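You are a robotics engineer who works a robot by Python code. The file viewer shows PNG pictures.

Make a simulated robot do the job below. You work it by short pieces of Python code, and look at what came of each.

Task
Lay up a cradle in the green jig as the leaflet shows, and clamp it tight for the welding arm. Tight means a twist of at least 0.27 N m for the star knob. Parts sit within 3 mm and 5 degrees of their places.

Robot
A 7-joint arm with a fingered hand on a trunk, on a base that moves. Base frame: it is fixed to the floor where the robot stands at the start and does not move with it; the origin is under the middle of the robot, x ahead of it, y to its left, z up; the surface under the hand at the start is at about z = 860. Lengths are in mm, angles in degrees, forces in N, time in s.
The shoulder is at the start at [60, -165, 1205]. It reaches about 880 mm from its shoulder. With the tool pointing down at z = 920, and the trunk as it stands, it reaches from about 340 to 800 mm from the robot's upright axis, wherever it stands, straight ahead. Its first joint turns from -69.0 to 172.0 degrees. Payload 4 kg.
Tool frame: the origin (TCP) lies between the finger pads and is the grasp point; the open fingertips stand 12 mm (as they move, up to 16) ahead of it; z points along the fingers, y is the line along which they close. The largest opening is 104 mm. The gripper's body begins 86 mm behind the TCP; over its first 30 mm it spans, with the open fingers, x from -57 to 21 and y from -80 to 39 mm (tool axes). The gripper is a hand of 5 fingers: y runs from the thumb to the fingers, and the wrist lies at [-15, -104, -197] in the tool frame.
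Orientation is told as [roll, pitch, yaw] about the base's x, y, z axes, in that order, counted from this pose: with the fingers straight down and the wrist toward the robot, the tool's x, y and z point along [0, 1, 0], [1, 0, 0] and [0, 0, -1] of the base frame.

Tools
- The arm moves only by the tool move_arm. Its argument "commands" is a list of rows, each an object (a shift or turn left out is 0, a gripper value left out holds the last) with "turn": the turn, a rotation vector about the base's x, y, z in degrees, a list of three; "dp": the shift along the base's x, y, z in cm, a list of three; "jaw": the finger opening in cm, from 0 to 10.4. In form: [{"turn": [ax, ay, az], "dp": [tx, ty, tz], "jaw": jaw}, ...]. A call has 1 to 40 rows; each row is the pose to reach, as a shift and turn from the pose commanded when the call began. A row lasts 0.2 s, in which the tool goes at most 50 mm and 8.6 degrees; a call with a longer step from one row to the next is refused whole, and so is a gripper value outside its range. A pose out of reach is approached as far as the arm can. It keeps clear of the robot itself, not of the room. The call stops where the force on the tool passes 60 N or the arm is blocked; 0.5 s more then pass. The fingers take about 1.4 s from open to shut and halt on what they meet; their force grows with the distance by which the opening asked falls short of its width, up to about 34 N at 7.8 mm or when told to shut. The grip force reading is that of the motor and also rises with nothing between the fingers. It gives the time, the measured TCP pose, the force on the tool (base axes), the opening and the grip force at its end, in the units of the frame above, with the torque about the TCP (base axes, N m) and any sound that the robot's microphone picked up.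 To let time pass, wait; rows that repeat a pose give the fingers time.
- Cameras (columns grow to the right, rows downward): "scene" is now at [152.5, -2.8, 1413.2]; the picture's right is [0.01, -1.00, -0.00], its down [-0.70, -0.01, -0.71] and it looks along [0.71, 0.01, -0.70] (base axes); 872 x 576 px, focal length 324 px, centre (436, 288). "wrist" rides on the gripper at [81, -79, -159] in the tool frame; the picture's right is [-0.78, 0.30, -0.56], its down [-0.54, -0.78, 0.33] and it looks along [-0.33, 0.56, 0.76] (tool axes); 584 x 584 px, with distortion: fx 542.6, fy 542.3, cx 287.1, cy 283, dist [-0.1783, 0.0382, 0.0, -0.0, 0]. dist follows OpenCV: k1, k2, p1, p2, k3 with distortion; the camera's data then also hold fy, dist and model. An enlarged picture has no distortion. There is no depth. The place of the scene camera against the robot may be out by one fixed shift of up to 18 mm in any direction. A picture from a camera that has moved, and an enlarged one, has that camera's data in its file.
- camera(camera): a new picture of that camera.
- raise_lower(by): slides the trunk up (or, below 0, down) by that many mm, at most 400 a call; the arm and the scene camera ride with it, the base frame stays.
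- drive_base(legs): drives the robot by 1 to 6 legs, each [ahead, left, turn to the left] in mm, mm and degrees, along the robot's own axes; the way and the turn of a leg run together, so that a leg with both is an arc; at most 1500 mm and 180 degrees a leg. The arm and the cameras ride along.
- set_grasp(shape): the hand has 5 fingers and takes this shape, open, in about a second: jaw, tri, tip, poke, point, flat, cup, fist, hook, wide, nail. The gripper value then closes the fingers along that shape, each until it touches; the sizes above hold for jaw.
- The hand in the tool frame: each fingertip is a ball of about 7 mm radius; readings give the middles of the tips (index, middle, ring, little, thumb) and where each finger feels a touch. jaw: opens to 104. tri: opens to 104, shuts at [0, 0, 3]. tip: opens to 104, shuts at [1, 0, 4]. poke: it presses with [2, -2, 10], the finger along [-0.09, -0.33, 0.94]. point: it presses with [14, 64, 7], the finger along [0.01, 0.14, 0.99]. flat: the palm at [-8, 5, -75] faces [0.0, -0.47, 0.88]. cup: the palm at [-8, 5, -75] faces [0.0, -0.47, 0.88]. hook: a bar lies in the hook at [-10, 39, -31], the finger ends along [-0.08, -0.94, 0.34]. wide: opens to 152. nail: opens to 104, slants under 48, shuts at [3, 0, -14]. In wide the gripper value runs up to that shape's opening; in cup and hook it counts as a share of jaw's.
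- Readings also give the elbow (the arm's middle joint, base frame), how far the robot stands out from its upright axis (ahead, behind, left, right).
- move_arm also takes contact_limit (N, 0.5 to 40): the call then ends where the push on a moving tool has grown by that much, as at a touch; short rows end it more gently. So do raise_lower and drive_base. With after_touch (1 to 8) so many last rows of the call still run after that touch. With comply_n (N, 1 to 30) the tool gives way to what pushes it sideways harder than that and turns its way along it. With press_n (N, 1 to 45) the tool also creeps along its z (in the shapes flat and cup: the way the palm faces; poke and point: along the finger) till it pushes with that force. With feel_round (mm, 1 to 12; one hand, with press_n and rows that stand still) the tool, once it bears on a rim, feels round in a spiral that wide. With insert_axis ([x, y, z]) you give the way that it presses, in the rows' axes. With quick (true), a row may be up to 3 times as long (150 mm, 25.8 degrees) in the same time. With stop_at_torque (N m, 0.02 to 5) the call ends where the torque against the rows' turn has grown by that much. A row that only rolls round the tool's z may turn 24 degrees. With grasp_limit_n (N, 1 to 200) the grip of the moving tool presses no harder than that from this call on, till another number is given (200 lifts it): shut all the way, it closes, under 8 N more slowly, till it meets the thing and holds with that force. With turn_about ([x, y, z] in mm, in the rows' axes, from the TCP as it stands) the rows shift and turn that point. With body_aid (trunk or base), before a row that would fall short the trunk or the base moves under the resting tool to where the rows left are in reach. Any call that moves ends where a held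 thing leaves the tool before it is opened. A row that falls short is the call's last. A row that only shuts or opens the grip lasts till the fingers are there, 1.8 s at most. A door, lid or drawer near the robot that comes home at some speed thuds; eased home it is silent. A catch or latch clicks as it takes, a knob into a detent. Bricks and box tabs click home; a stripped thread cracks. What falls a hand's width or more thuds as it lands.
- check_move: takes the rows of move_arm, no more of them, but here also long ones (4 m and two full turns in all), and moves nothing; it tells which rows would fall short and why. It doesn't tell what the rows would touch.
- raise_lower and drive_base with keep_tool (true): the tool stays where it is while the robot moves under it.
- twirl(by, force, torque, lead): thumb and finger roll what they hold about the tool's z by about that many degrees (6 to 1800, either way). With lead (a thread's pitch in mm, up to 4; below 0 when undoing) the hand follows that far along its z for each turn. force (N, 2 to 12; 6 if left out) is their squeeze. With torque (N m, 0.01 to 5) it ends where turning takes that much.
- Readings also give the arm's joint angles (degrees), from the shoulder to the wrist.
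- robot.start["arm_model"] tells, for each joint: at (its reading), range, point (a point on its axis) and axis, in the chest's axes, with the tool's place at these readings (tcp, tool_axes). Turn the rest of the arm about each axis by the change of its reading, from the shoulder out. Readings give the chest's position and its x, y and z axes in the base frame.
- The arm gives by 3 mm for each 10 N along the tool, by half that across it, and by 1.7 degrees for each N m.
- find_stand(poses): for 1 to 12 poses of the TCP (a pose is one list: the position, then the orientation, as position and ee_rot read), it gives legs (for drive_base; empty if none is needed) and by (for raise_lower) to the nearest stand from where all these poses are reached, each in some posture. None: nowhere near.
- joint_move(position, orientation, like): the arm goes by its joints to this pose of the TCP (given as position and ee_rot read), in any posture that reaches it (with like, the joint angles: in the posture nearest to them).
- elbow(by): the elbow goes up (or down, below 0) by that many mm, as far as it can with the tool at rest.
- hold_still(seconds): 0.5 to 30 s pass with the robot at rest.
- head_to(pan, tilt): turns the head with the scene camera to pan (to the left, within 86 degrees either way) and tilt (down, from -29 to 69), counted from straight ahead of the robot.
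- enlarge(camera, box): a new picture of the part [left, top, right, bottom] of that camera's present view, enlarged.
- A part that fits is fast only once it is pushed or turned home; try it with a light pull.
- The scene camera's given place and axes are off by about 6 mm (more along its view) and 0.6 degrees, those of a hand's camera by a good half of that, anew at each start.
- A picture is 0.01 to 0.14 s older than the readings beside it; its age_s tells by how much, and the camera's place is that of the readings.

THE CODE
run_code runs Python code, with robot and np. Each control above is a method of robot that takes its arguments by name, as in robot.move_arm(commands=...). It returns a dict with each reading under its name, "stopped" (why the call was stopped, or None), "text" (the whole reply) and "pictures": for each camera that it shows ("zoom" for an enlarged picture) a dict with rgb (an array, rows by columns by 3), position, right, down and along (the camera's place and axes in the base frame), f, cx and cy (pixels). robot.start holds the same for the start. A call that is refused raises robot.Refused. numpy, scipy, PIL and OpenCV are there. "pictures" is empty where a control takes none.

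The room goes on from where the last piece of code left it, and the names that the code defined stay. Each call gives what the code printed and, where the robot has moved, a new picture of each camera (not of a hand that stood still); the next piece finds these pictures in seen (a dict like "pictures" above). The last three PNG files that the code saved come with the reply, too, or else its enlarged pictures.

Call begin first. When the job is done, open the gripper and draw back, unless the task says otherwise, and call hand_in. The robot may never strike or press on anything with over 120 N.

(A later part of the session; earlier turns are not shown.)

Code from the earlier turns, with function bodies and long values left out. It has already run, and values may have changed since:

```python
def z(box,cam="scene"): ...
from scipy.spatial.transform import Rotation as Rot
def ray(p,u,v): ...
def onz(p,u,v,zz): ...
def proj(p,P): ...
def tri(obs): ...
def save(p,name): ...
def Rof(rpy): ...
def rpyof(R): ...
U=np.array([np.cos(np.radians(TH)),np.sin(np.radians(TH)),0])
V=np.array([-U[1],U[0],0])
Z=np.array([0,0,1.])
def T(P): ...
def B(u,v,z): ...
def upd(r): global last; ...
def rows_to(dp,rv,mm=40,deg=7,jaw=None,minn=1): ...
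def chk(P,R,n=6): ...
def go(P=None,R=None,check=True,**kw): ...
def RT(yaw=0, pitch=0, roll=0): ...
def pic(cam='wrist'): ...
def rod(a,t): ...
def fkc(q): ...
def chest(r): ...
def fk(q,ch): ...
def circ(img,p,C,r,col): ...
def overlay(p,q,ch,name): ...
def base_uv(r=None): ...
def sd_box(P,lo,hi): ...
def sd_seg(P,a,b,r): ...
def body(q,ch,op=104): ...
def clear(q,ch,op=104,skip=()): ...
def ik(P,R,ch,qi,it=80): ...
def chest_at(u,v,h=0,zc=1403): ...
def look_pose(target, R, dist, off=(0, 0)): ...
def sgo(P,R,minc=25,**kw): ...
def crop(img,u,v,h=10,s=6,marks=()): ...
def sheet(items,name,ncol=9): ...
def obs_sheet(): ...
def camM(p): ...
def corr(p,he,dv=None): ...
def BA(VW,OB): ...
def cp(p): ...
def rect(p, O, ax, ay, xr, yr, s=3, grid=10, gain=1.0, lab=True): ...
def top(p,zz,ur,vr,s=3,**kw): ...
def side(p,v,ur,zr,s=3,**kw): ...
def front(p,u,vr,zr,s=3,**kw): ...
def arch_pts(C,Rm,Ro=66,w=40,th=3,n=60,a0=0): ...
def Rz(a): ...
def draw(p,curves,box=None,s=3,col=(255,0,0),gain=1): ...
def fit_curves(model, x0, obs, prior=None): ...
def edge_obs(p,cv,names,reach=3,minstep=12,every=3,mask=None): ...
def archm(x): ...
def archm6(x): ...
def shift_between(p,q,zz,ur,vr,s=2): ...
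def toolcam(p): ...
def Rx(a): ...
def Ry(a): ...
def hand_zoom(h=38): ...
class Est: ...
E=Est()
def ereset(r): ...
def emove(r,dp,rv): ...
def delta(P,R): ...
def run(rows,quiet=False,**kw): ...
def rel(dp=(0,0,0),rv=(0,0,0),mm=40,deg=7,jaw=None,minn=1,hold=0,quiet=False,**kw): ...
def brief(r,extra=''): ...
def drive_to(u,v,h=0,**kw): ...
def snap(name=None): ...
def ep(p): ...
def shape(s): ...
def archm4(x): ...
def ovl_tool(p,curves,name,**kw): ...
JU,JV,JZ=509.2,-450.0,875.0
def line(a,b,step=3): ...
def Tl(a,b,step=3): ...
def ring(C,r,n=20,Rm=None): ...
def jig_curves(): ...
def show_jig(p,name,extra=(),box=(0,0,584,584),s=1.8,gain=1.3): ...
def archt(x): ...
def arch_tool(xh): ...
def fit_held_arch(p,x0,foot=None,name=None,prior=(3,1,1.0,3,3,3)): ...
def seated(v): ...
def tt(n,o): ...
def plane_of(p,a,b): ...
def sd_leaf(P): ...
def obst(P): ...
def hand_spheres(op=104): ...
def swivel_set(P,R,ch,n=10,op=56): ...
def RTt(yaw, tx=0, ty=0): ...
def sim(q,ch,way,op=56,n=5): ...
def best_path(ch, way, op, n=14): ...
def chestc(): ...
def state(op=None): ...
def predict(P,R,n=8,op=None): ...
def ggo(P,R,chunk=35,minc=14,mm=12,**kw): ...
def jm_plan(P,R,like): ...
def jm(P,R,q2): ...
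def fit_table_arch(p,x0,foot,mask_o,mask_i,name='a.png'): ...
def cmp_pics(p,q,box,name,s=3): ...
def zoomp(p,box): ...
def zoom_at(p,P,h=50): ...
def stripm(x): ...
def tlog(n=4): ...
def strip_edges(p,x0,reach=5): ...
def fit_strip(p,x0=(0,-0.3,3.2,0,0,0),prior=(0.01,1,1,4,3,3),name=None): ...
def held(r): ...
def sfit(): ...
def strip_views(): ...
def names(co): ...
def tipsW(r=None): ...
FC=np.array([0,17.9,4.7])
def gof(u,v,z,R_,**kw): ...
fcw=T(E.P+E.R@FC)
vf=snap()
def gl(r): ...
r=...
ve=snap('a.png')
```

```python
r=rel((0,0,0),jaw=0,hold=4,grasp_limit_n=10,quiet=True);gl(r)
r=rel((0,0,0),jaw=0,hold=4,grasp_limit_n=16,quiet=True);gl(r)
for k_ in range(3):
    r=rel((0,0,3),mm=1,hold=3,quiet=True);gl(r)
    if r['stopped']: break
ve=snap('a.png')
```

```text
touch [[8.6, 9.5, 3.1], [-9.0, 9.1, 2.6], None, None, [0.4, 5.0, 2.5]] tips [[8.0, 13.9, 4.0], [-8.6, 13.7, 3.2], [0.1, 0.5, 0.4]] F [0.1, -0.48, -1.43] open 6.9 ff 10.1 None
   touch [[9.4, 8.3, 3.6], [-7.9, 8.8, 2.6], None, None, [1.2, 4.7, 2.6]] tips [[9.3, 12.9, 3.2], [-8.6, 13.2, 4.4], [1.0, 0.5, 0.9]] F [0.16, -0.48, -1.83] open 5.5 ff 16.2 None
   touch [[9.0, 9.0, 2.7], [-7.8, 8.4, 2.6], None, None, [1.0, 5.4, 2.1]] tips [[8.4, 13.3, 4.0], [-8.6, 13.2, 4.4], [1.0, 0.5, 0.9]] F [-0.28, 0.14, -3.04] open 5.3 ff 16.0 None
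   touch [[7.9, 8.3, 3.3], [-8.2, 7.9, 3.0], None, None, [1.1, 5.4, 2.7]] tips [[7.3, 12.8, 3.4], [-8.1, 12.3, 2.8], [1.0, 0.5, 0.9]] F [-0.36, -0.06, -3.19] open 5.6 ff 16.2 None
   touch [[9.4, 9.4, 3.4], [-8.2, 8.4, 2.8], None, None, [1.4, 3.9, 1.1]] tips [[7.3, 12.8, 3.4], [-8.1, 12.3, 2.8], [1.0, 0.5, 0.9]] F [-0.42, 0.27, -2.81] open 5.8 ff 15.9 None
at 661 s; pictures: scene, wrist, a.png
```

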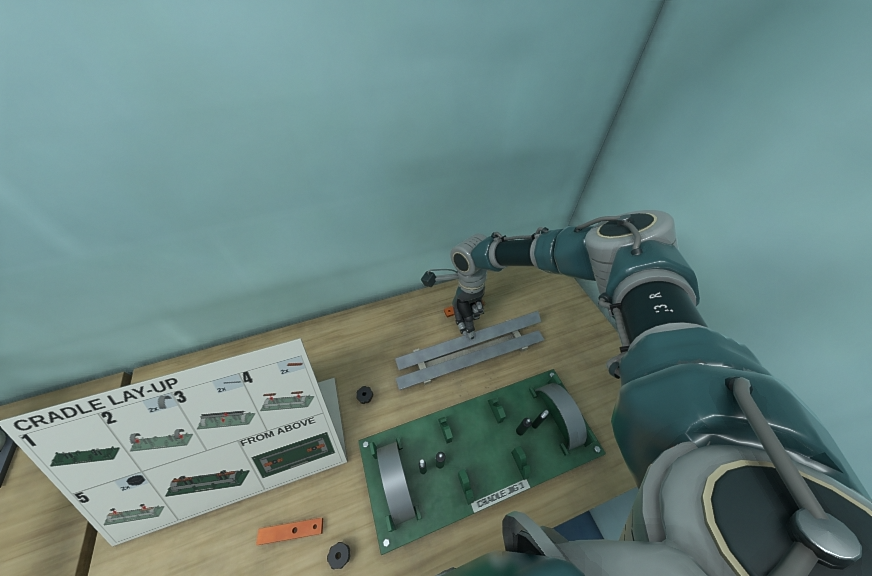

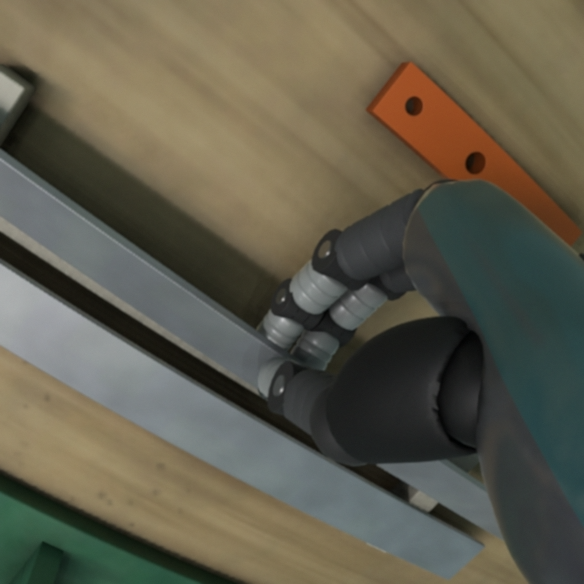

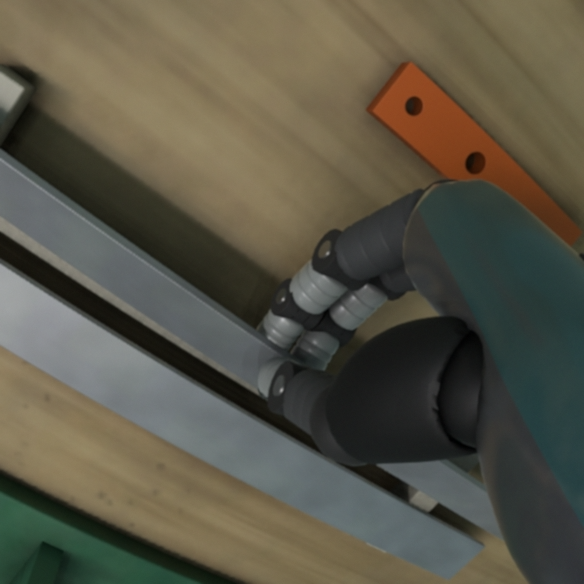

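```python
def vstrip(x,lo=-193,hi=193):
    # x: y of mid-plane at the pinch (z=2.7), protrusion of lower edge past the pinch, rx, ry, rz, lengthwise centre
    Rm=Rot.from_rotvec([x[2],x[3],x[4]],degrees=True).as_matrix();O=np.array([0,x[0],2.7]);c={}
    f=lambda a,b:O+line(a,b,3)@Rm.T
    l0,l1=x[5]+lo,x[5]+hi
    c['lo-']=f([l0,-1.5,x[1]],[l1,-1.5,x[1]]);c['up-']=f([l0,-1.5,x[1]-30],[l1,-1.5,x[1]-30]);c['up+']=f([l0,1.5,x[1]-30],[l1,1.5,x[1]-30])
    c['lo+']=f([l0,1.5,x[1]],[l1,1.5,x[1]])
    c['eR']=f([x[5]-193,-1.5,x[1]-30],[x[5]-193,-1.5,x[1]]);c['eL']=f([x[5]+193,-1.5,x[1]-30],[x[5]+193,-1.5,x[1]])
    return c
r=rel((0,0,12),mm=3,hold=3,quiet=True);gl(r)
vf=snap()
r=upd(robot.hold_still(seconds=5));gl(r)
vg=snap()
xs=np.array([6.7,22,-10,0,0,0.])
cv=vstrip(xs,hi=90)
save(draw(toolcam(vg),[cv[k] for k in('lo-','up-','up+','eR')],box=np.array([0,100,584,584]),s=2,gain=1.3),'a.png')
d_=np.abs(vf['rgb'].astype(int)-vg['rgb'].astype(int)).sum(2);print(d_.mean(),np.percentile(d_,99.5))
```

```text
touch [[9.5, 9.0, 3.0], [-7.8, 7.9, 2.9], None, None, [0.6, 5.1, 0.5]] tips [[7.3, 12.8, 3.4], [-8.1, 12.3, 2.8], [1.0, 0.5, 0.9]] F [-0.12, -0.12, -3.08] open 5.8 ff 15.8 None
   touch [[7.2, 9.3, 3.2], [-7.8, 7.8, 3.4], None, None, [0.8, 4.7, 1.1]] tips [[7.3, 12.8, 3.4], [-8.1, 12.3, 2.8], [1.0, 0.5, 0.9]] F [-0.01, -0.03, -3.12] open 5.8 ff 16.0 None
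29.829758162882342 58.0
at 668 s; pictures: scene, wrist, a.png
```

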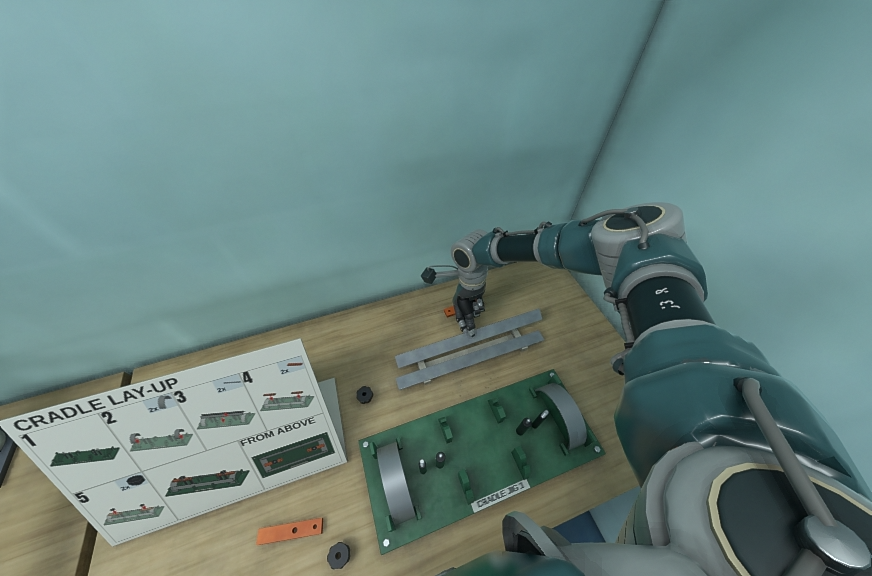

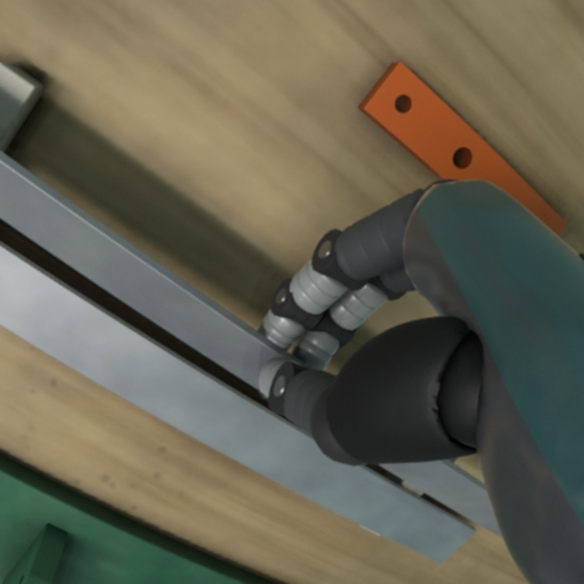

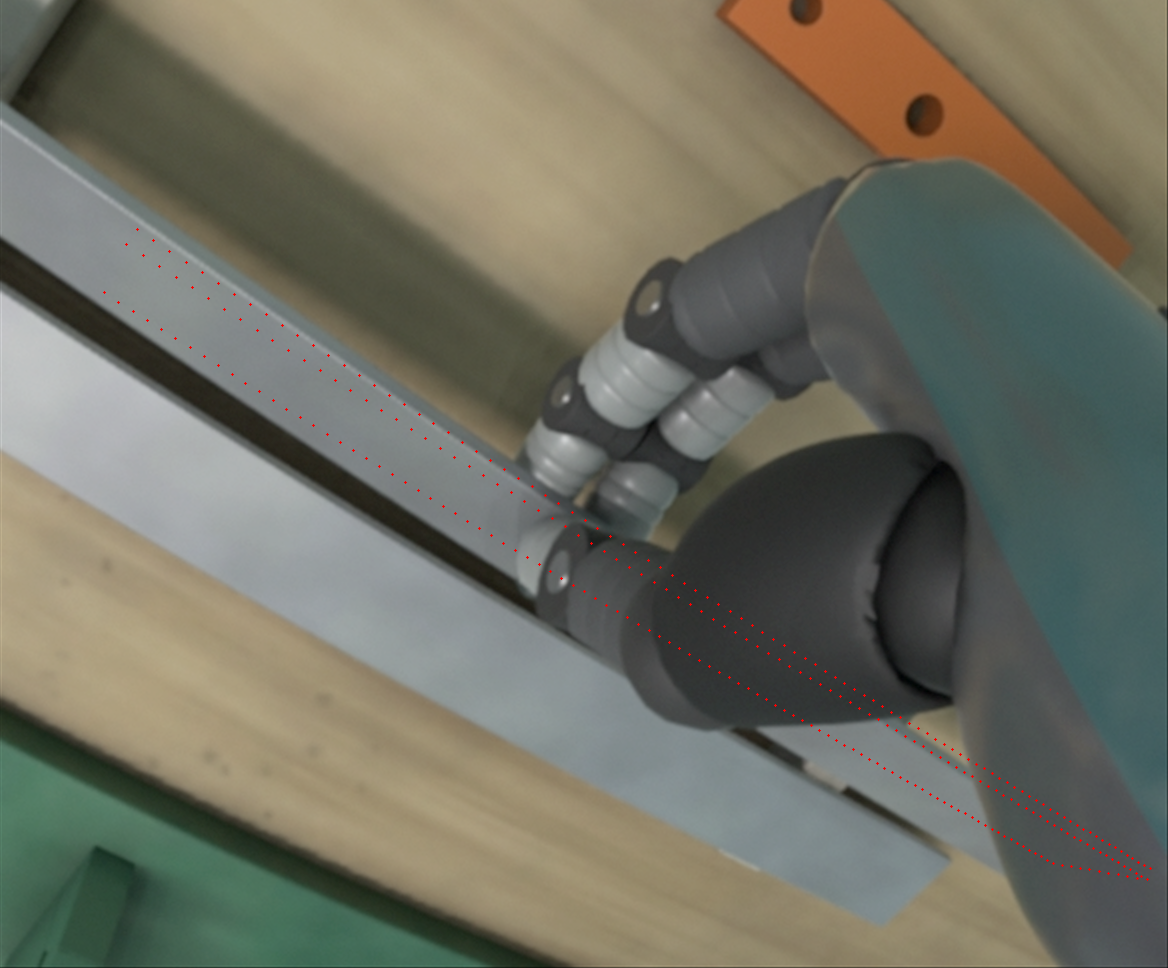

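```python
import io,contextlib
def vmask(u,v): return u<245 or (400<u<480 and v>468 and v>466+(u-440)*0.0)
def fit_v(p,x0,prior=(0.5,3,6,3,2,0.01),name=None,reaches=(8,4,2.5),names=('lo-','up+')):
    x=np.array(x0,float);pc=toolcam(p)
    for reach in reaches:
        e=edge_obs(pc,vstrip(x,hi=120),names,reach=reach,minstep=10,every=1,mask=vmask)
        with contextlib.redirect_stdout(io.StringIO()) as f_:
            xx=fit_curves(lambda y:vstrip(y,hi=120),np.array(x0,float),e,prior=np.array(prior))
        # drop outliers
        cv=vstrip(xx,hi=120);keep=[]
        for o_ in e:
            q=proj(pc,cv[o_[1]]);a=q[:-1];d=q[1:]-a;pt=np.array(o_[2:]);t=np.clip(((pt-a)*d).sum(1)/(d*d).sum(1),0,1)
            keep.append(np.linalg.norm(pt-a-t[:,None]*d,axis=1).min())
        keep=np.array(keep);e=[o_ for o_,k in zip(e,keep) if k<max(1.0,2*np.median(keep))]
        with contextlib.redirect_stdout(io.StringIO()) as f_:
            x=fit_curves(lambda y:vstrip(y,hi=120),np.array(x0,float),e,prior=np.array(prior))
    print(f_.getvalue().strip(),len(e))
    if name:
        cv=vstrip(x,hi=120);save(draw(pc,[cv[k] for k in('lo-','up-','up+','eR')],box=np.array([0,100,584,584]),s=2,gain=1.3),name)
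    return x
obs=[('lo-',0,218),('lo-',100,281),('lo-',250,388),('lo-',497,533),('up+',0,150),('up+',125,237),('up+',250,326),('up+',460,465)]
xs=fit_curves(lambda y:vstrip(y,hi=130),np.array([6.7,22,10,0,0,0.]),[(toolcam(vg),)+o_ for o_ in obs],prior=np.array((0.5,3,6,3,2,0.01)))
x1=fit_v(vf,xs,reaches=(4,2.5));x2=fit_v(vg,xs,reaches=(4,2.5),name='a.png')
```

```text
fit [ 6.75 21.39  3.8  -0.49  1.97  0.  ] rms 1.57
fit [ 6.71 22.12  3.85 -0.34  2.33  0.  ] rms 0.19 88
fit [ 6.71 22.16  3.85 -0.29  1.97  0.  ] rms 0.19 89
at 668 s; pictures: a.png
```

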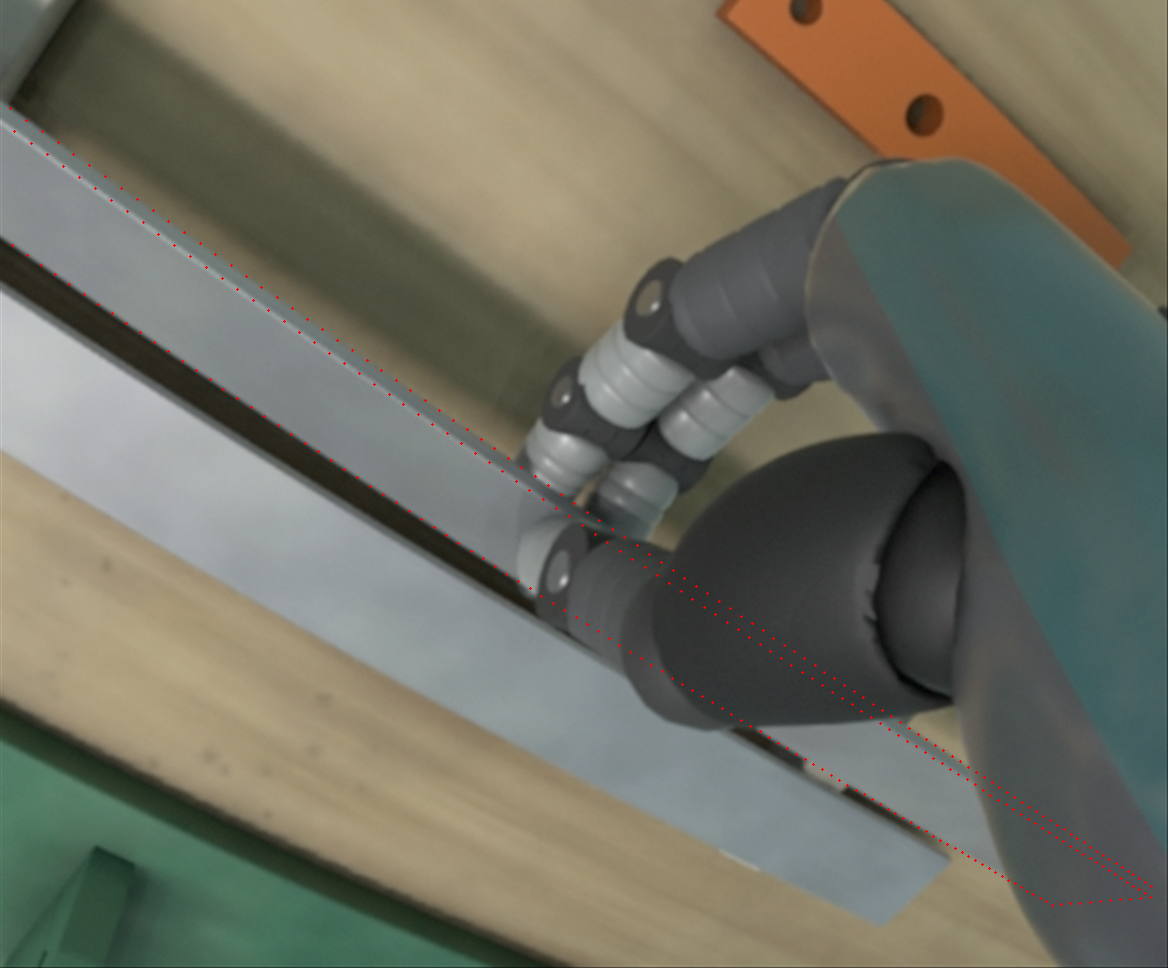

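```python
r=ggo(B(745,-527,1010),RTt(0.8,-47),chunk=100,mm=8);gl(r)
va=snap();x1=fit_v(va,x2,reaches=(6,2.5))
r=ggo(B(745,-500,1030),RTt(0,-20),chunk=100,mm=8,deg=2.5);gl(r)
va=snap();x1=fit_v(va,x1,reaches=(6,2.5),name='a.png')
```

```text
t=671.0 read=[ 744.85 -525.56 1009.9 ] est=[ 744.98 -526.78 1009.98] rot=[ 0.  47.2 19.2] F=[ 0.6  0.3 -3.5] M=[ 0.02 -0.02  0.  ] open=5.9 ff=16.6 | touch: [[8.9, 9.2, 2.8], [-8.1, 8.5, 2.9], None, None, [0.2, 5.2, 1.3]] q= [80, 49, -110, 78, 94, -71, 28] 
   least clearance (98.0, 'wall', 'wrist') elbow [ 563.48 -667.91 1373.1 ]
   touch [[8.9, 9.2, 2.8], [-8.1, 8.5, 2.9], None, None, [0.2, 5.2, 1.3]] tips [[8.7, 13.0, 2.8], [-8.1, 12.3, 2.8], [1.0, 0.5, 0.9]] F None open 5.9 ff 16.6 None
fit [ 6.72 21.9   3.36 -0.62  2.11  0.  ] rms 0.31 84
t=675.5 read=[ 744.92 -499.88 1030.8 ] est=[ 744.99 -499.98 1030.12] rot=[ 0.2 20.1 18.3] F=[-0.2  0.1 -2.8] M=[-0.02  0.03 -0.03] open=5.3 ff=15.9 | touch: [[8.8, 9.3, 3.3], [-8.1, 7.5, 3.7], None, None, [1.0, 5.7, 2.6]] q= [83, 62, -111, 107, 63, -55, 56] 
   least clearance (129.0, 'side', 'upper') elbow [ 504.77 -714.53 1390.3 ]
   touch [[8.8, 9.3, 3.3], [-8.1, 7.5, 3.7], None, None, [1.0, 5.7, 2.6]] tips [[8.7, 13.0, 2.8], [-8.1, 12.3, 2.8], [1.0, 0.5, 0.9]] F None open 5.3 ff 15.9 None
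fit [ 6.7  22.43  3.91 -1.22  2.35  0.  ] rms 0.17 92
at 676 s; pictures: scene, wrist, a.png
```

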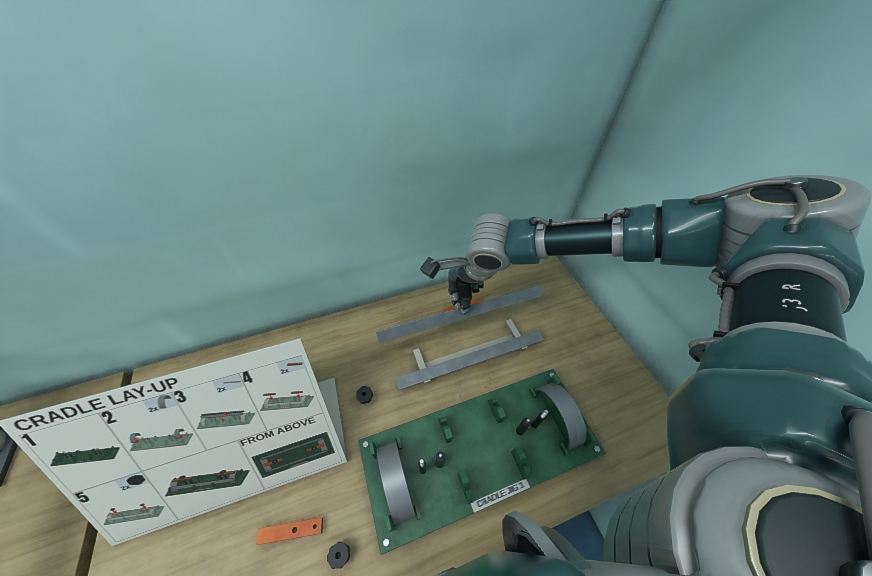

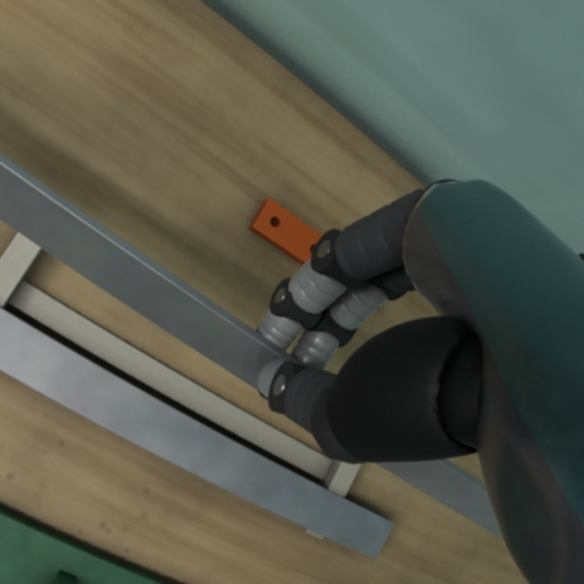

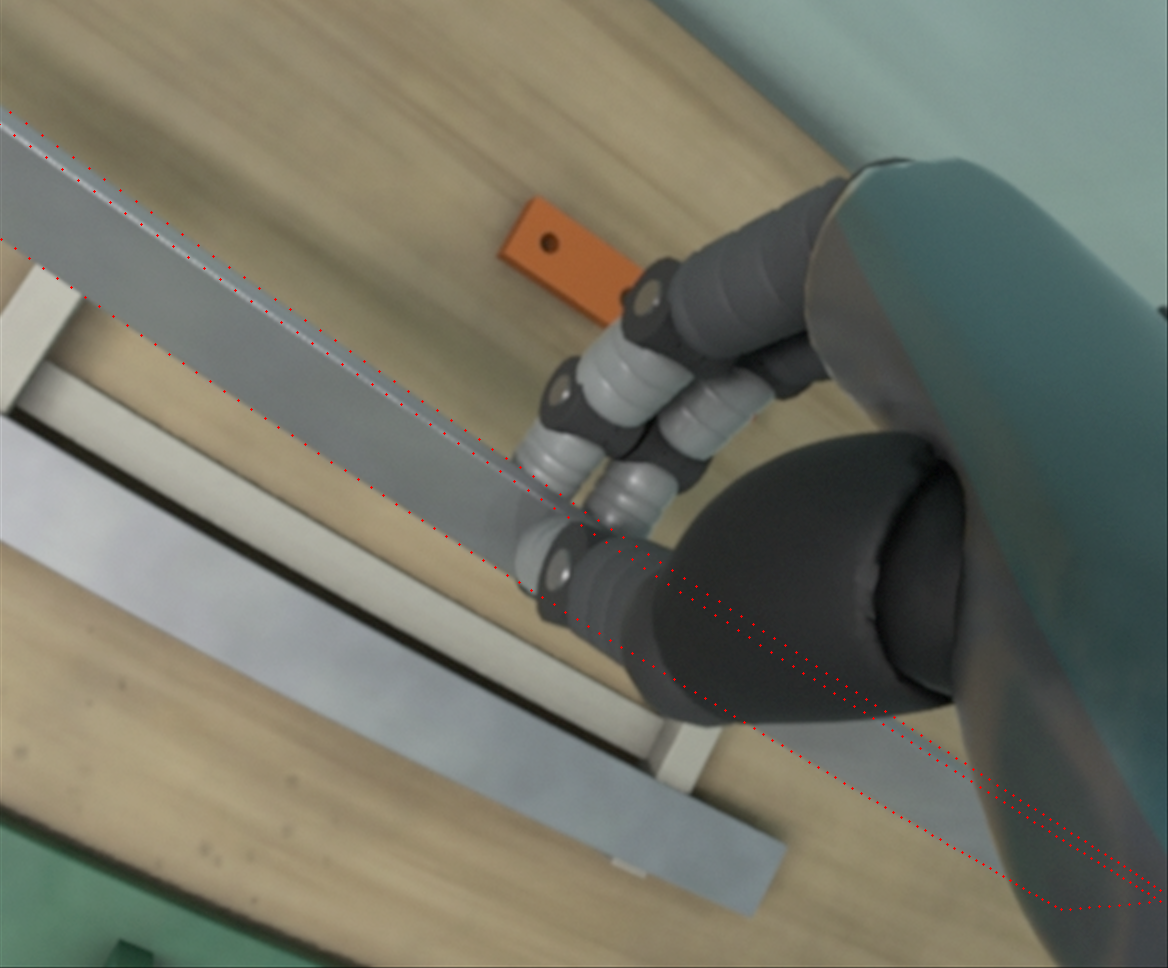

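```python
r=drive_to(100,-256,0);gl(r)
va=snap();x1=fit_v(va,x1,reaches=(6,2.5))
r=ggo(B(575,-450,1030),RTt(0,5),chunk=100,mm=8,deg=2.5);gl(r)
r=ggo(B(570,-450,1015),RTt(0,33),chunk=100,mm=8,deg=2.5);gl(r)
va=snap();x1=fit_v(va,x1,reaches=(8,4,2.5),name='a.png')
```

```text
t=678.1 read=[ 579.56 -499.54 1030.2 ] est=[ 579.56 -499.54 1030.2 ] rot=[ 0.2 20.  18.2] F=[-0.8  0.1 -3.4] M=[ 0.01  0.02 -0.01] open=4.8 ff=16.1 | touch: [[9.0, 8.9, 3.6], [-8.3, 8.0, 3.3], None, None, [1.1, 4.8, 2.1]] q= [83, 62, -111, 107, 63, -55, 56] 
base [ 105.85 -259.88    0.2 ] [547.0, 240.0, 240.0, 534.0]
   touch [[9.0, 8.9, 3.6], [-8.3, 8.0, 3.3], None, None, [1.1, 4.8, 2.1]] tips [[8.5, 12.9, 3.8], [-8.1, 12.3, 2.8], [1.0, 0.5, 0.9]] F None open 4.8 ff 16.1 None
fit [ 6.59 24.72  1.35 -8.55  5.91  0.  ] rms 0.46 72
t=682.5 read=[ 575.46 -450.79 1030.7 ] est=[ 575.12 -450.21 1030.19] rot=[-0.2 -4.9 18.1] F=[ 0.6 -0.7 -3.3] M=[0.03 0.   0.04] open=4.8 ff=15.9 | touch: [[8.2, 8.6, 2.9], [-8.8, 7.9, 3.0], None, None, [0.9, 5.1, 2.5]] q= [71, 64, -108, 123, 15, -58, 90] 
   least clearance (122.0, 'side', 'upper') elbow [ 320.83 -717.84 1354.8 ]
   touch [[8.2, 8.6, 2.9], [-8.8, 7.9, 3.0], None, None, [0.9, 5.1, 2.5]] tips [[8.5, 12.9, 3.8], [-9.4, 12.0, 2.8], [1.0, 0.5, 0.9]] F None open 4.8 ff 15.9 None
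t=686.1 read=[ 570.52 -449.47 1016.6 ] est=[ 570.09 -449.91 1015.28] rot=[ -0.3 -32.8  18.5] F=[-0.9  0.4 -3.2] M=[ 0.01  0.03 -0.01] open=5.1 ff=15.6 | touch: [[7.4, 8.4, 2.9], [-8.0, 8.2, 2.3], None, None, [0.0, 4.2, 2.5]] q= [52, 62, -109, 121, -37, -68, 116] 
   least clearance (122.0, 'side', 'upper') elbow [ 299.96 -718.21 1304.1 ]
   touch [[7.4, 8.4, 2.9], [-8.0, 8.2, 2.3], None, None, [0.0, 4.2, 2.5]] tips [[8.5, 12.9, 3.8], [-8.4, 12.5, 4.0], [1.0, 0.5, 0.9]] F None open 5.1 ff 15.6 None
fit [ 6.48 27.1   7.66 -1.27  1.56  0.  ] rms 0.39 92
at 687 s; pictures: scene, wrist, a.png
```

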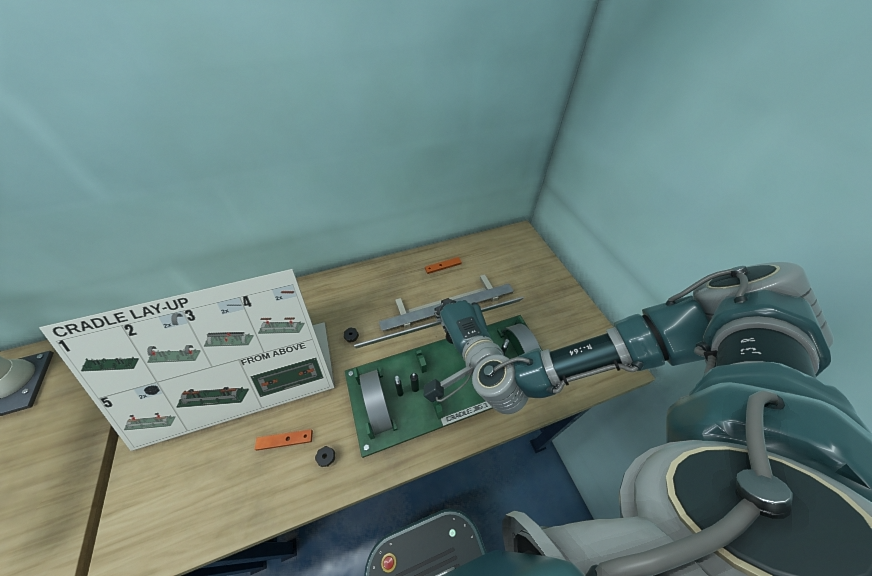

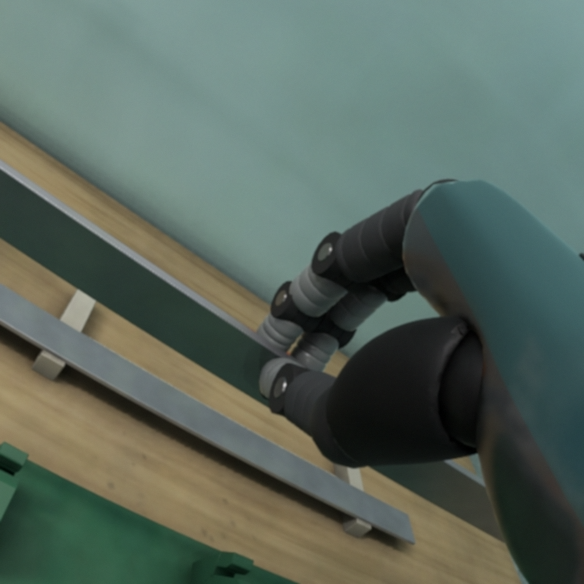

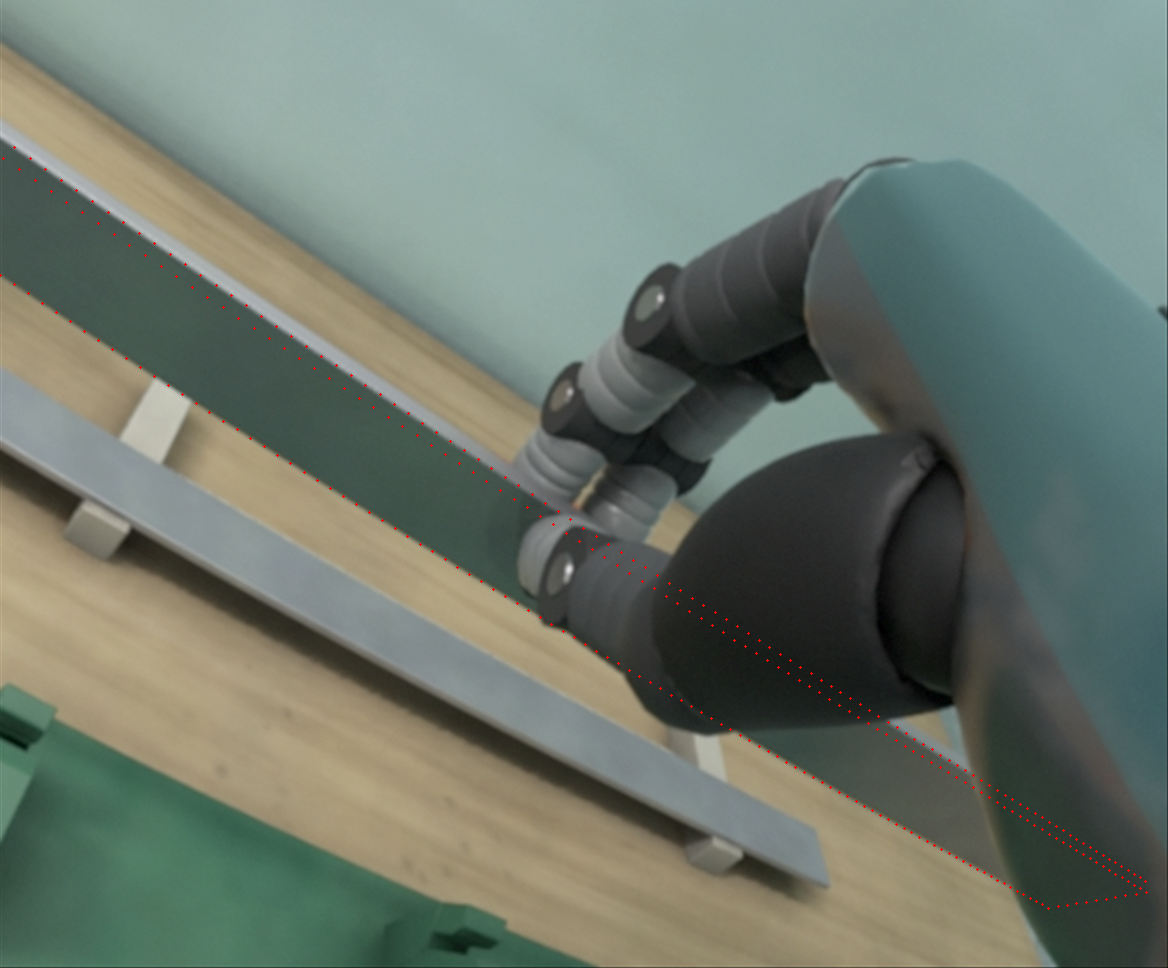

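```python
x1=fit_v(va,[6.6,22.7,11,-1.3,1.6,0],reaches=(4,2.5),names=('lo-','up-'),name='a.png')
def strip_world(x):
    Rm=Rot.from_rotvec([x[2],x[3],x[4]],degrees=True).as_matrix();O=np.array([0,x[0],2.7])
    Rw=E.R@Rm;L=E.P+E.R@(O+Rm@np.array([0,0,x[1]]))
    print('lower edge mid',T(L),' axis x',T(Rw[:,0]).round(4),' lean',np.degrees(np.arctan2(Rw[:,2]@U,-Rw[2,2])).round(1),' at +60',T(L+60*Rw[:,0]),' at -60',T(L-60*Rw[:,0]))
    return L,Rw
strip_world(x1)
```

```text
fit [ 6.54 24.05 12.52 -0.6   1.24  0.  ] rms 0.14 94
lower edge mid [ 585.45 -450.11  994.04]  axis x [ 0.02  1.   -0.  ]  lean 20.4  at +60 [ 586.89 -390.13  994.02]  at -60 [ 584.01 -510.1   994.06]
at 687 s; pictures: a.png
```

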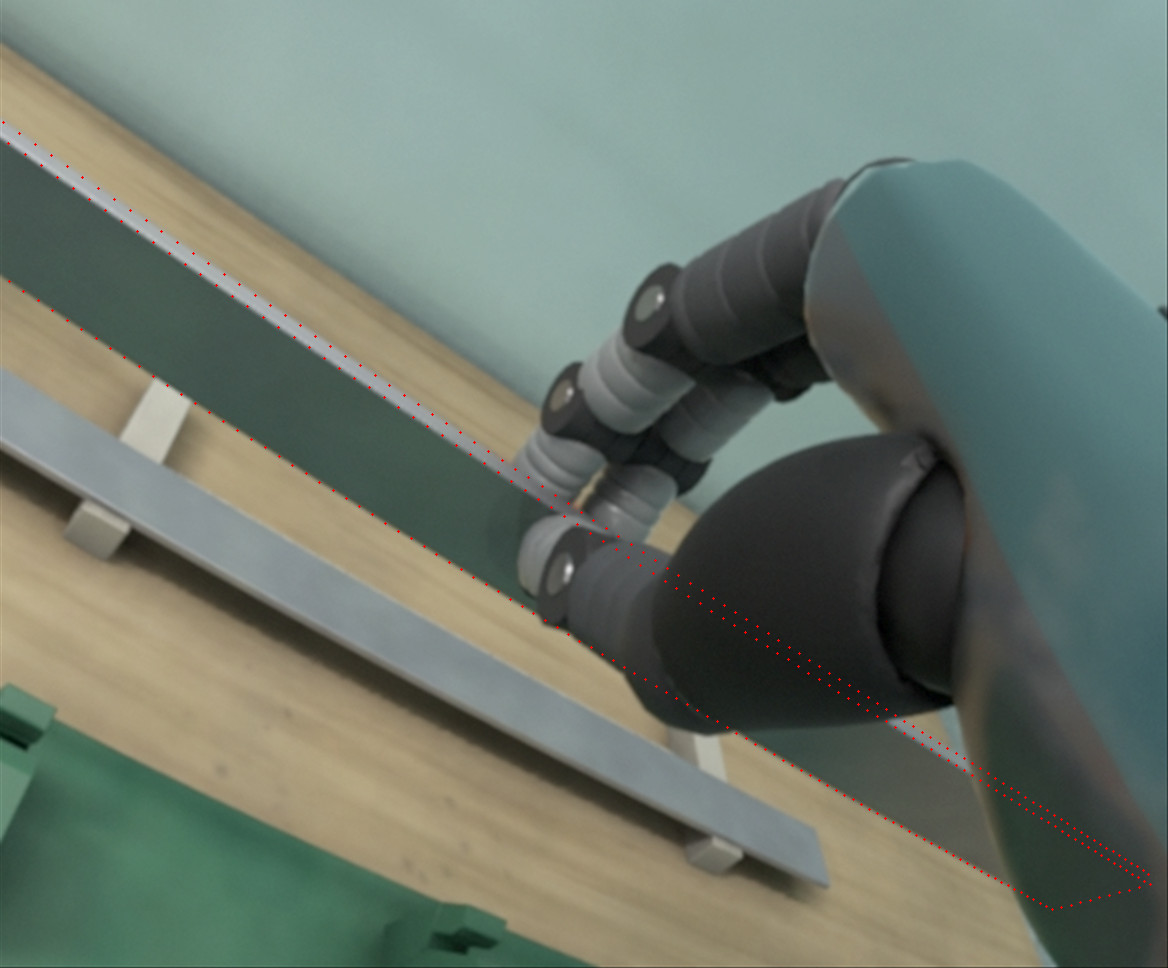

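```python
PHI=np.radians(31.3)
def slot(k): # k=+1 far, -1 near : seated lower edge, down-slot direction, outward normal
    return B(JU+k*67.2,JV,898.3), U*k*np.sin(PHI)-Z*np.cos(PHI), U*k*np.cos(PHI)+Z*np.sin(PHI)
def strip_pose(x,k,up,out,lean,dv=0):
    Rm=Rot.from_rotvec([x[2],x[3],x[4]],degrees=True).as_matrix();O=np.array([0,x[0],2.7])
    L0,d,n=slot(k);R_=RTt(0,k*lean)@Rm.T
    return L0-d*up+n*out+V*dv-R_@(O+Rm@np.array([0,0,x[1]])),R_
xp=x1.copy();xp[2]=13.5
Pt,Rt=strip_pose(xp,1,26,14,29);print(T(Pt),rpyof(Rt),predict(Pt,Rt))
r=go(Pt+Z*25,Rt,mm=10,deg=2.5);
r=go(Pt,Rt,mm=5,contact_limit=4);gl(r)
va=snap();x1=fit_v(va,xp,reaches=(4,2.5),names=('lo-','up-'));strip_world(x1)
L0,d_,n_=slot(1)
def slotcurves(k):
    L0,d,n=slot(k);c=[]
    for dv in (66,54,-54,-66):
        o=L0+V*dv
        c+=[line(o-n*2.2,o-n*2.2-d*28,1.5),line(o+n*2.2,o+n*2.2-d*14,1.5),line(o-n*2.2,o+n*2.2,1.5)]
    return c
show_jig(ep(va),'a.png',extra=slotcurves(1),s=2)
```

```text
[ 556.55 -450.17  946.4 ] [ -0.33 -42.5   19.88] ([(77.0, 'table', 'th', 8), (130.0, 'side', 'upper', 1), (251.0, 'leaf', 'tip', 7)], array([  41.55,   54.04, -111.94,  104.67,  -56.86,  -75.6 ,  130.56]))
t=688.0 read=[ 556.33 -449.73  970.8 ] est=[ 556.5  -450.08  971.28] rot=[ -0.3 -42.5  19.6] F=[ 0.  -0.2 -1.9] M=[ 0.01  0.05 -0.01] open=5.1 ff=15.6 | touch: [[7.5, 7.9, 2.0], [-8.5, 8.7, 2.1], None, None, [0.3, 5.9, 2.1]] q= [43, 56, -112, 109, -56, -76, 128] 
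t=689.9 read=[ 554.81 -449.54  946.2 ] est=[ 556.25 -450.06  946.36] rot=[ -0.2 -42.4  20.1] F=[ 0.   0.7 -2.7] M=[0.   0.04 0.  ] open=5.1 ff=15.8 | touch: [[7.7, 7.5, 2.2], [-7.8, 7.5, 2.8], None, None, [0.3, 4.9, 1.6]] q= [41, 54, -112, 104, -58, -75, 131] 
   touch [[7.7, 7.5, 2.2], [-7.8, 7.5, 2.8], None, None, [0.3, 4.9, 1.6]] tips [[8.5, 12.9, 3.8], [-8.4, 12.5, 4.0], [1.0, 0.5, 0.9]] F None open 5.1 ff 15.8 None
fit [ 6.54 24.24 13.66 -0.46  0.92  0.  ] rms 0.15 63
lower edge mid [ 574.58 -449.83  927.55]  axis x [-0.01  1.   -0.  ]  lean 28.8  at +60 [ 574.17 -389.83  927.49]  at -60 [ 574.98 -509.83  927.62]
at 690 s; pictures: scene, wrist, a.png
```

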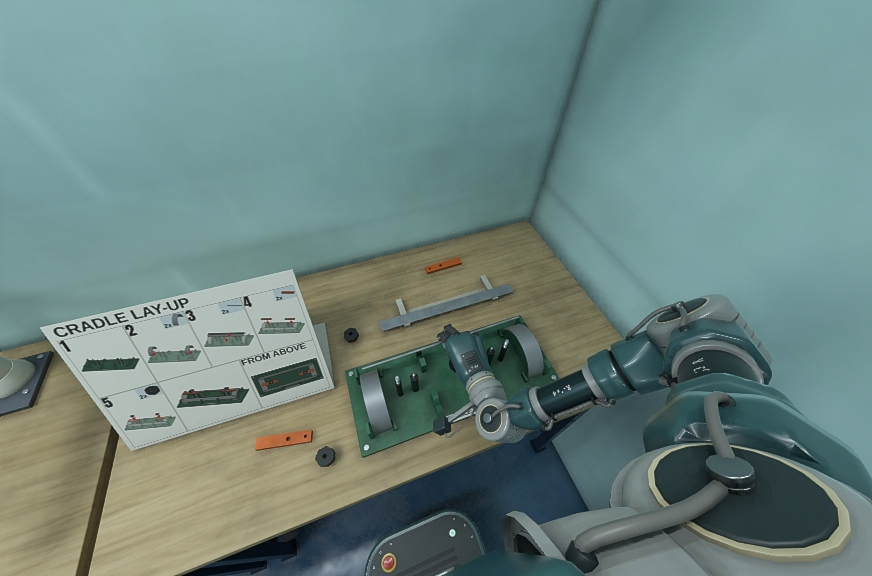

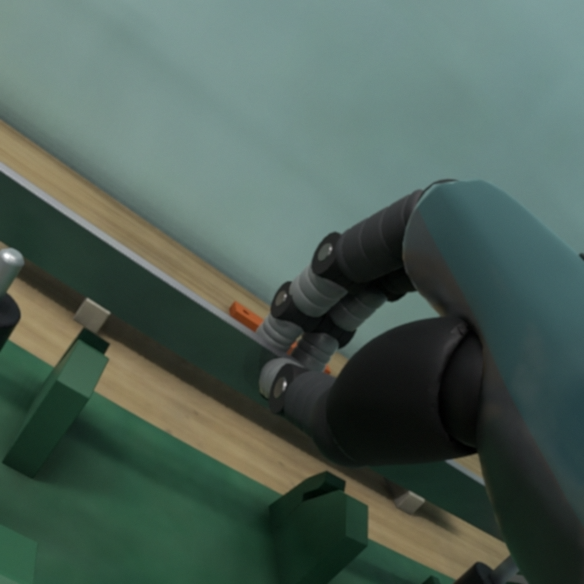

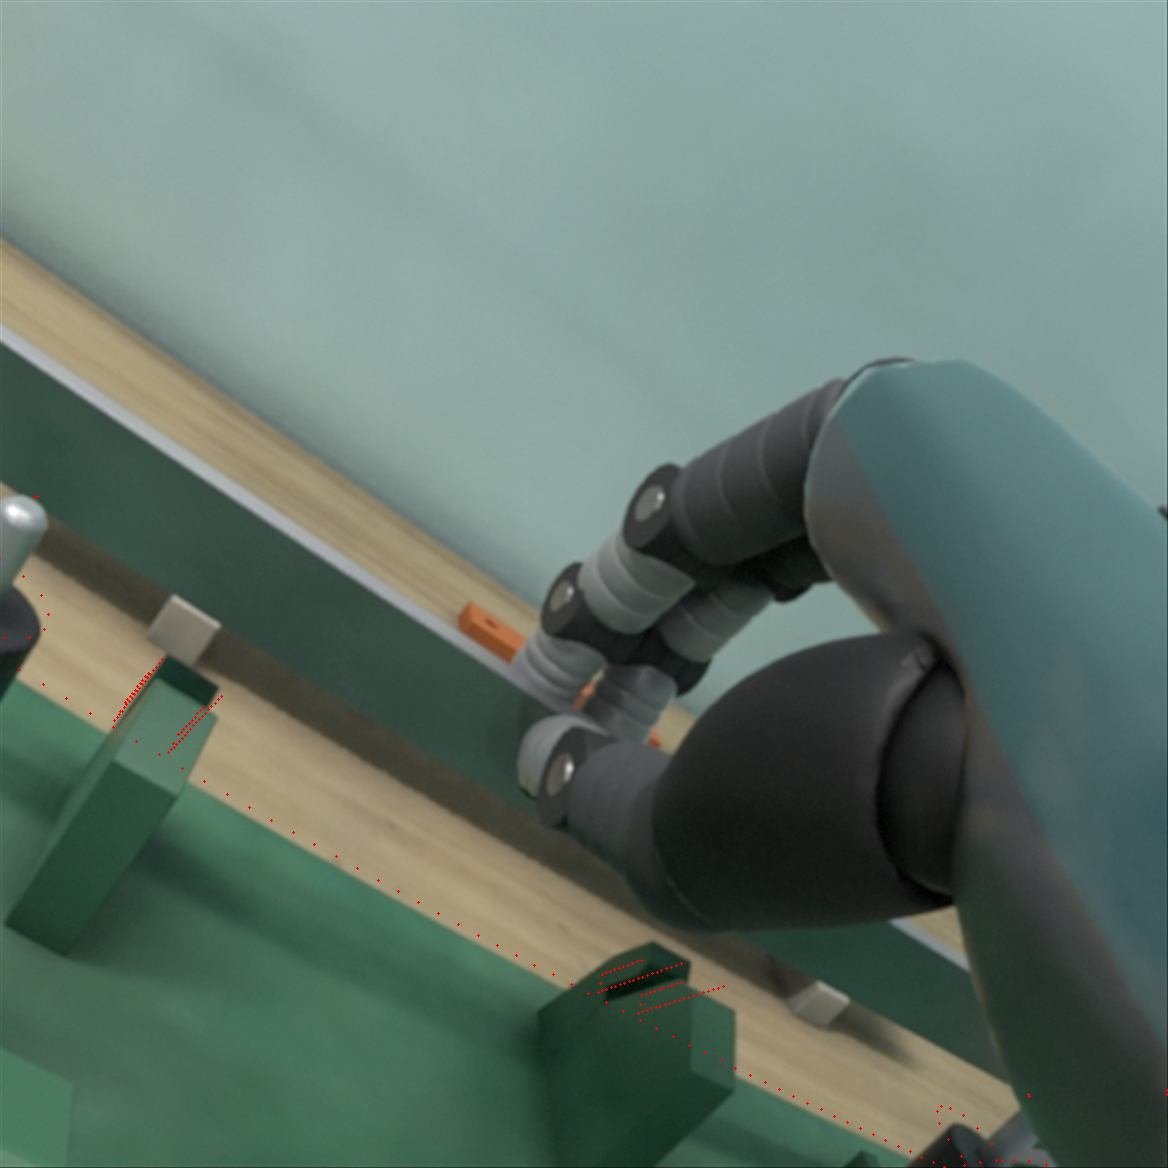

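```python
xp=x1.copy()
def mv_strip(k,up,out,lean,dv=0,cl=4,mm=2.5,x=None,names=('lo-','up-'),name=None):
    global x1,va
    Pt,Rt=strip_pose(xp if x is None else x,k,up,out,lean,dv)
    r=go(Pt,Rt,mm=mm,deg=1.5,contact_limit=cl,quiet=True,hold=2,check=False)
    F=np.array(r.get('mean force',r['ft_force']));L0,d,n=slot(k)
    print('up',up,'out',out,'Fn %.1f Fd %.1f Fv %.1f'%((F+[0,0,2.9])@n,(F+[0,0,2.9])@d,F@V),'M',r['ft_torque'],r['stopped'])
    p=pic();p['EP']=E.P.copy();p['ER']=E.R.copy();va=p
    x1=fit_v(p,x1,reaches=(5,2.5),names=names,name=name);return r
r=mv_strip(1,19,3,29)
r=mv_strip(1,19,0,29)
r=mv_strip(1,19,-1.5,29,name='a.png')
```

```text
up 19 out 3 Fn -0.3 Fd 0.4 Fv 0.1 M [0.01, 0.01, 0.01] None
fit [ 6.5  25.1  16.65  3.66 -1.03  0.  ] rms 0.32 88
up 19 out 0 Fn -0.3 Fd 0.1 Fv -0.2 M [-0.03, 0.03, 0.04] None
fit [ 6.52 24.62 13.37 -0.96  1.63  0.  ] rms 0.31 86
up 19 out -1.5 Fn -0.5 Fd 0.1 Fv 0.2 M [0.01, 0.04, -0.04] None
fit [ 6.52 24.66 13.25 -1.34  1.19  0.  ] rms 0.19 81
at 694 s; pictures: scene, wrist, a.png
```

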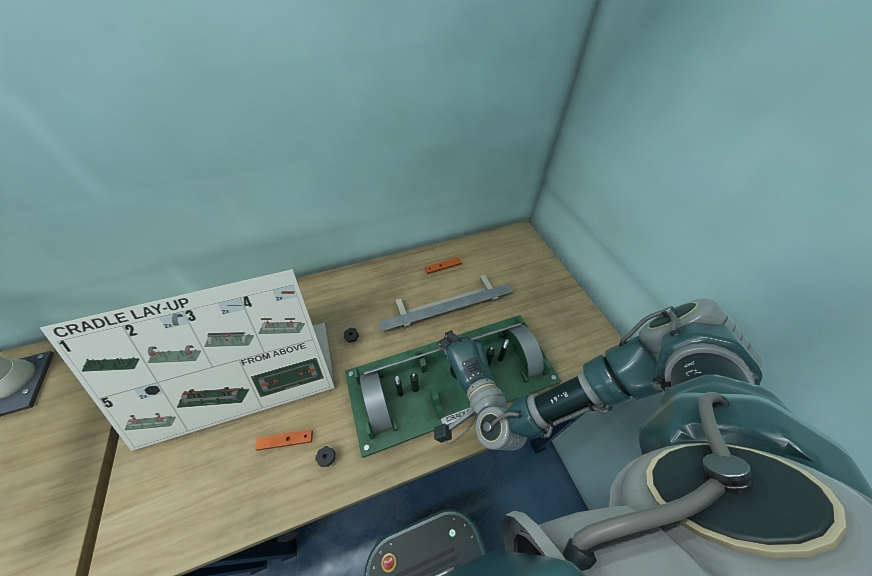

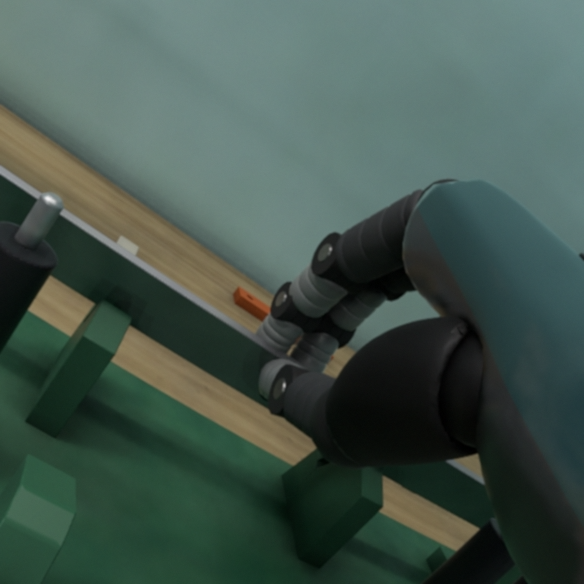

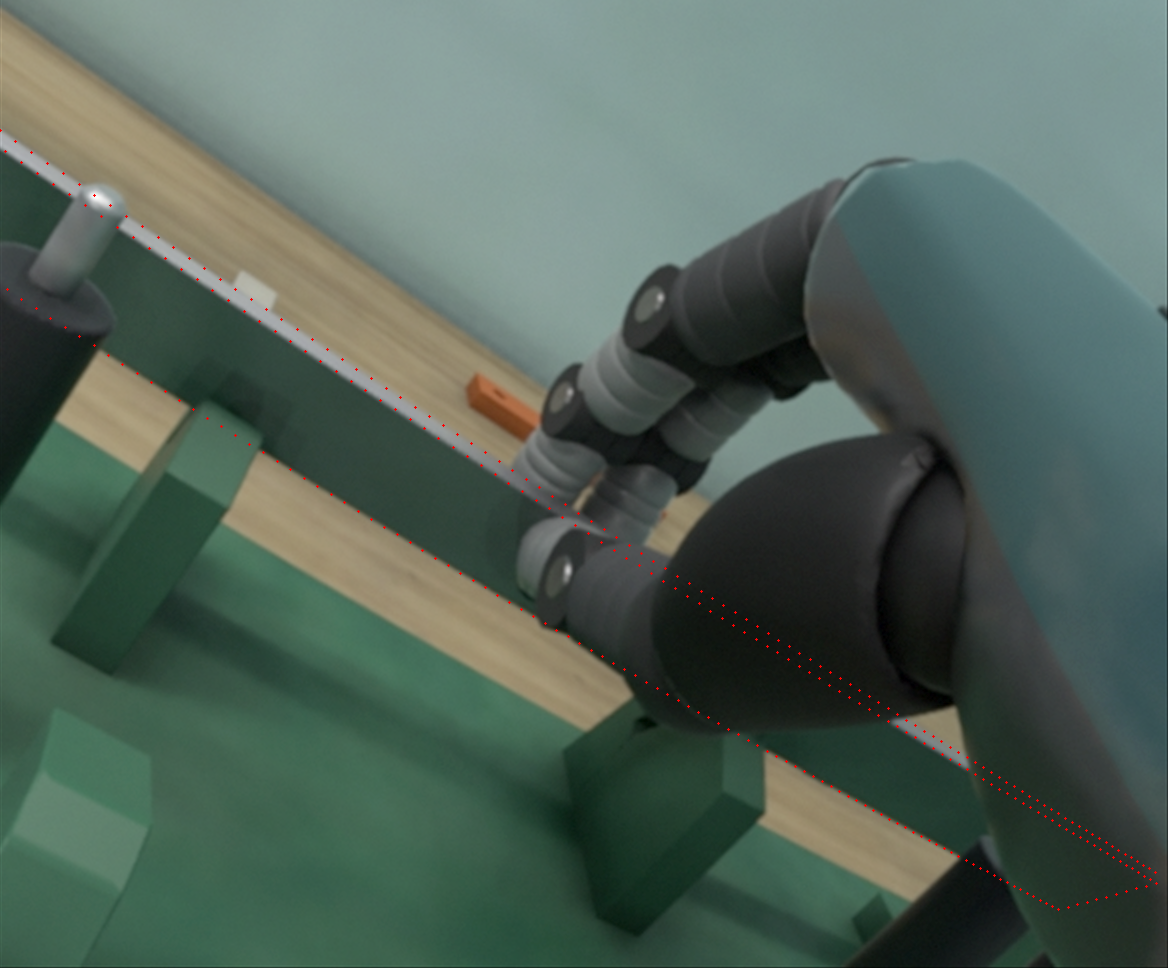

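```python
r=mv_strip(1,19,-3,29)
r=mv_strip(1,19,-4.2,29,name='a.png')
```

```text
up 19 out -3 Fn -0.1 Fd 0.1 Fv 0.1 M [-0.04, 0.03, -0.02] None
fit [ 6.53 24.64 13.02 -1.26  1.    0.  ] rms 0.16 79
up 19 out -4.2 Fn 0.8 Fd 0.2 Fv 0.1 M [-0.01, 0.0, 0.0] None
fit [ 6.54 24.49 10.91 -1.42  1.03  0.  ] rms 0.24 79
at 696 s; pictures: scene, wrist, a.png
```

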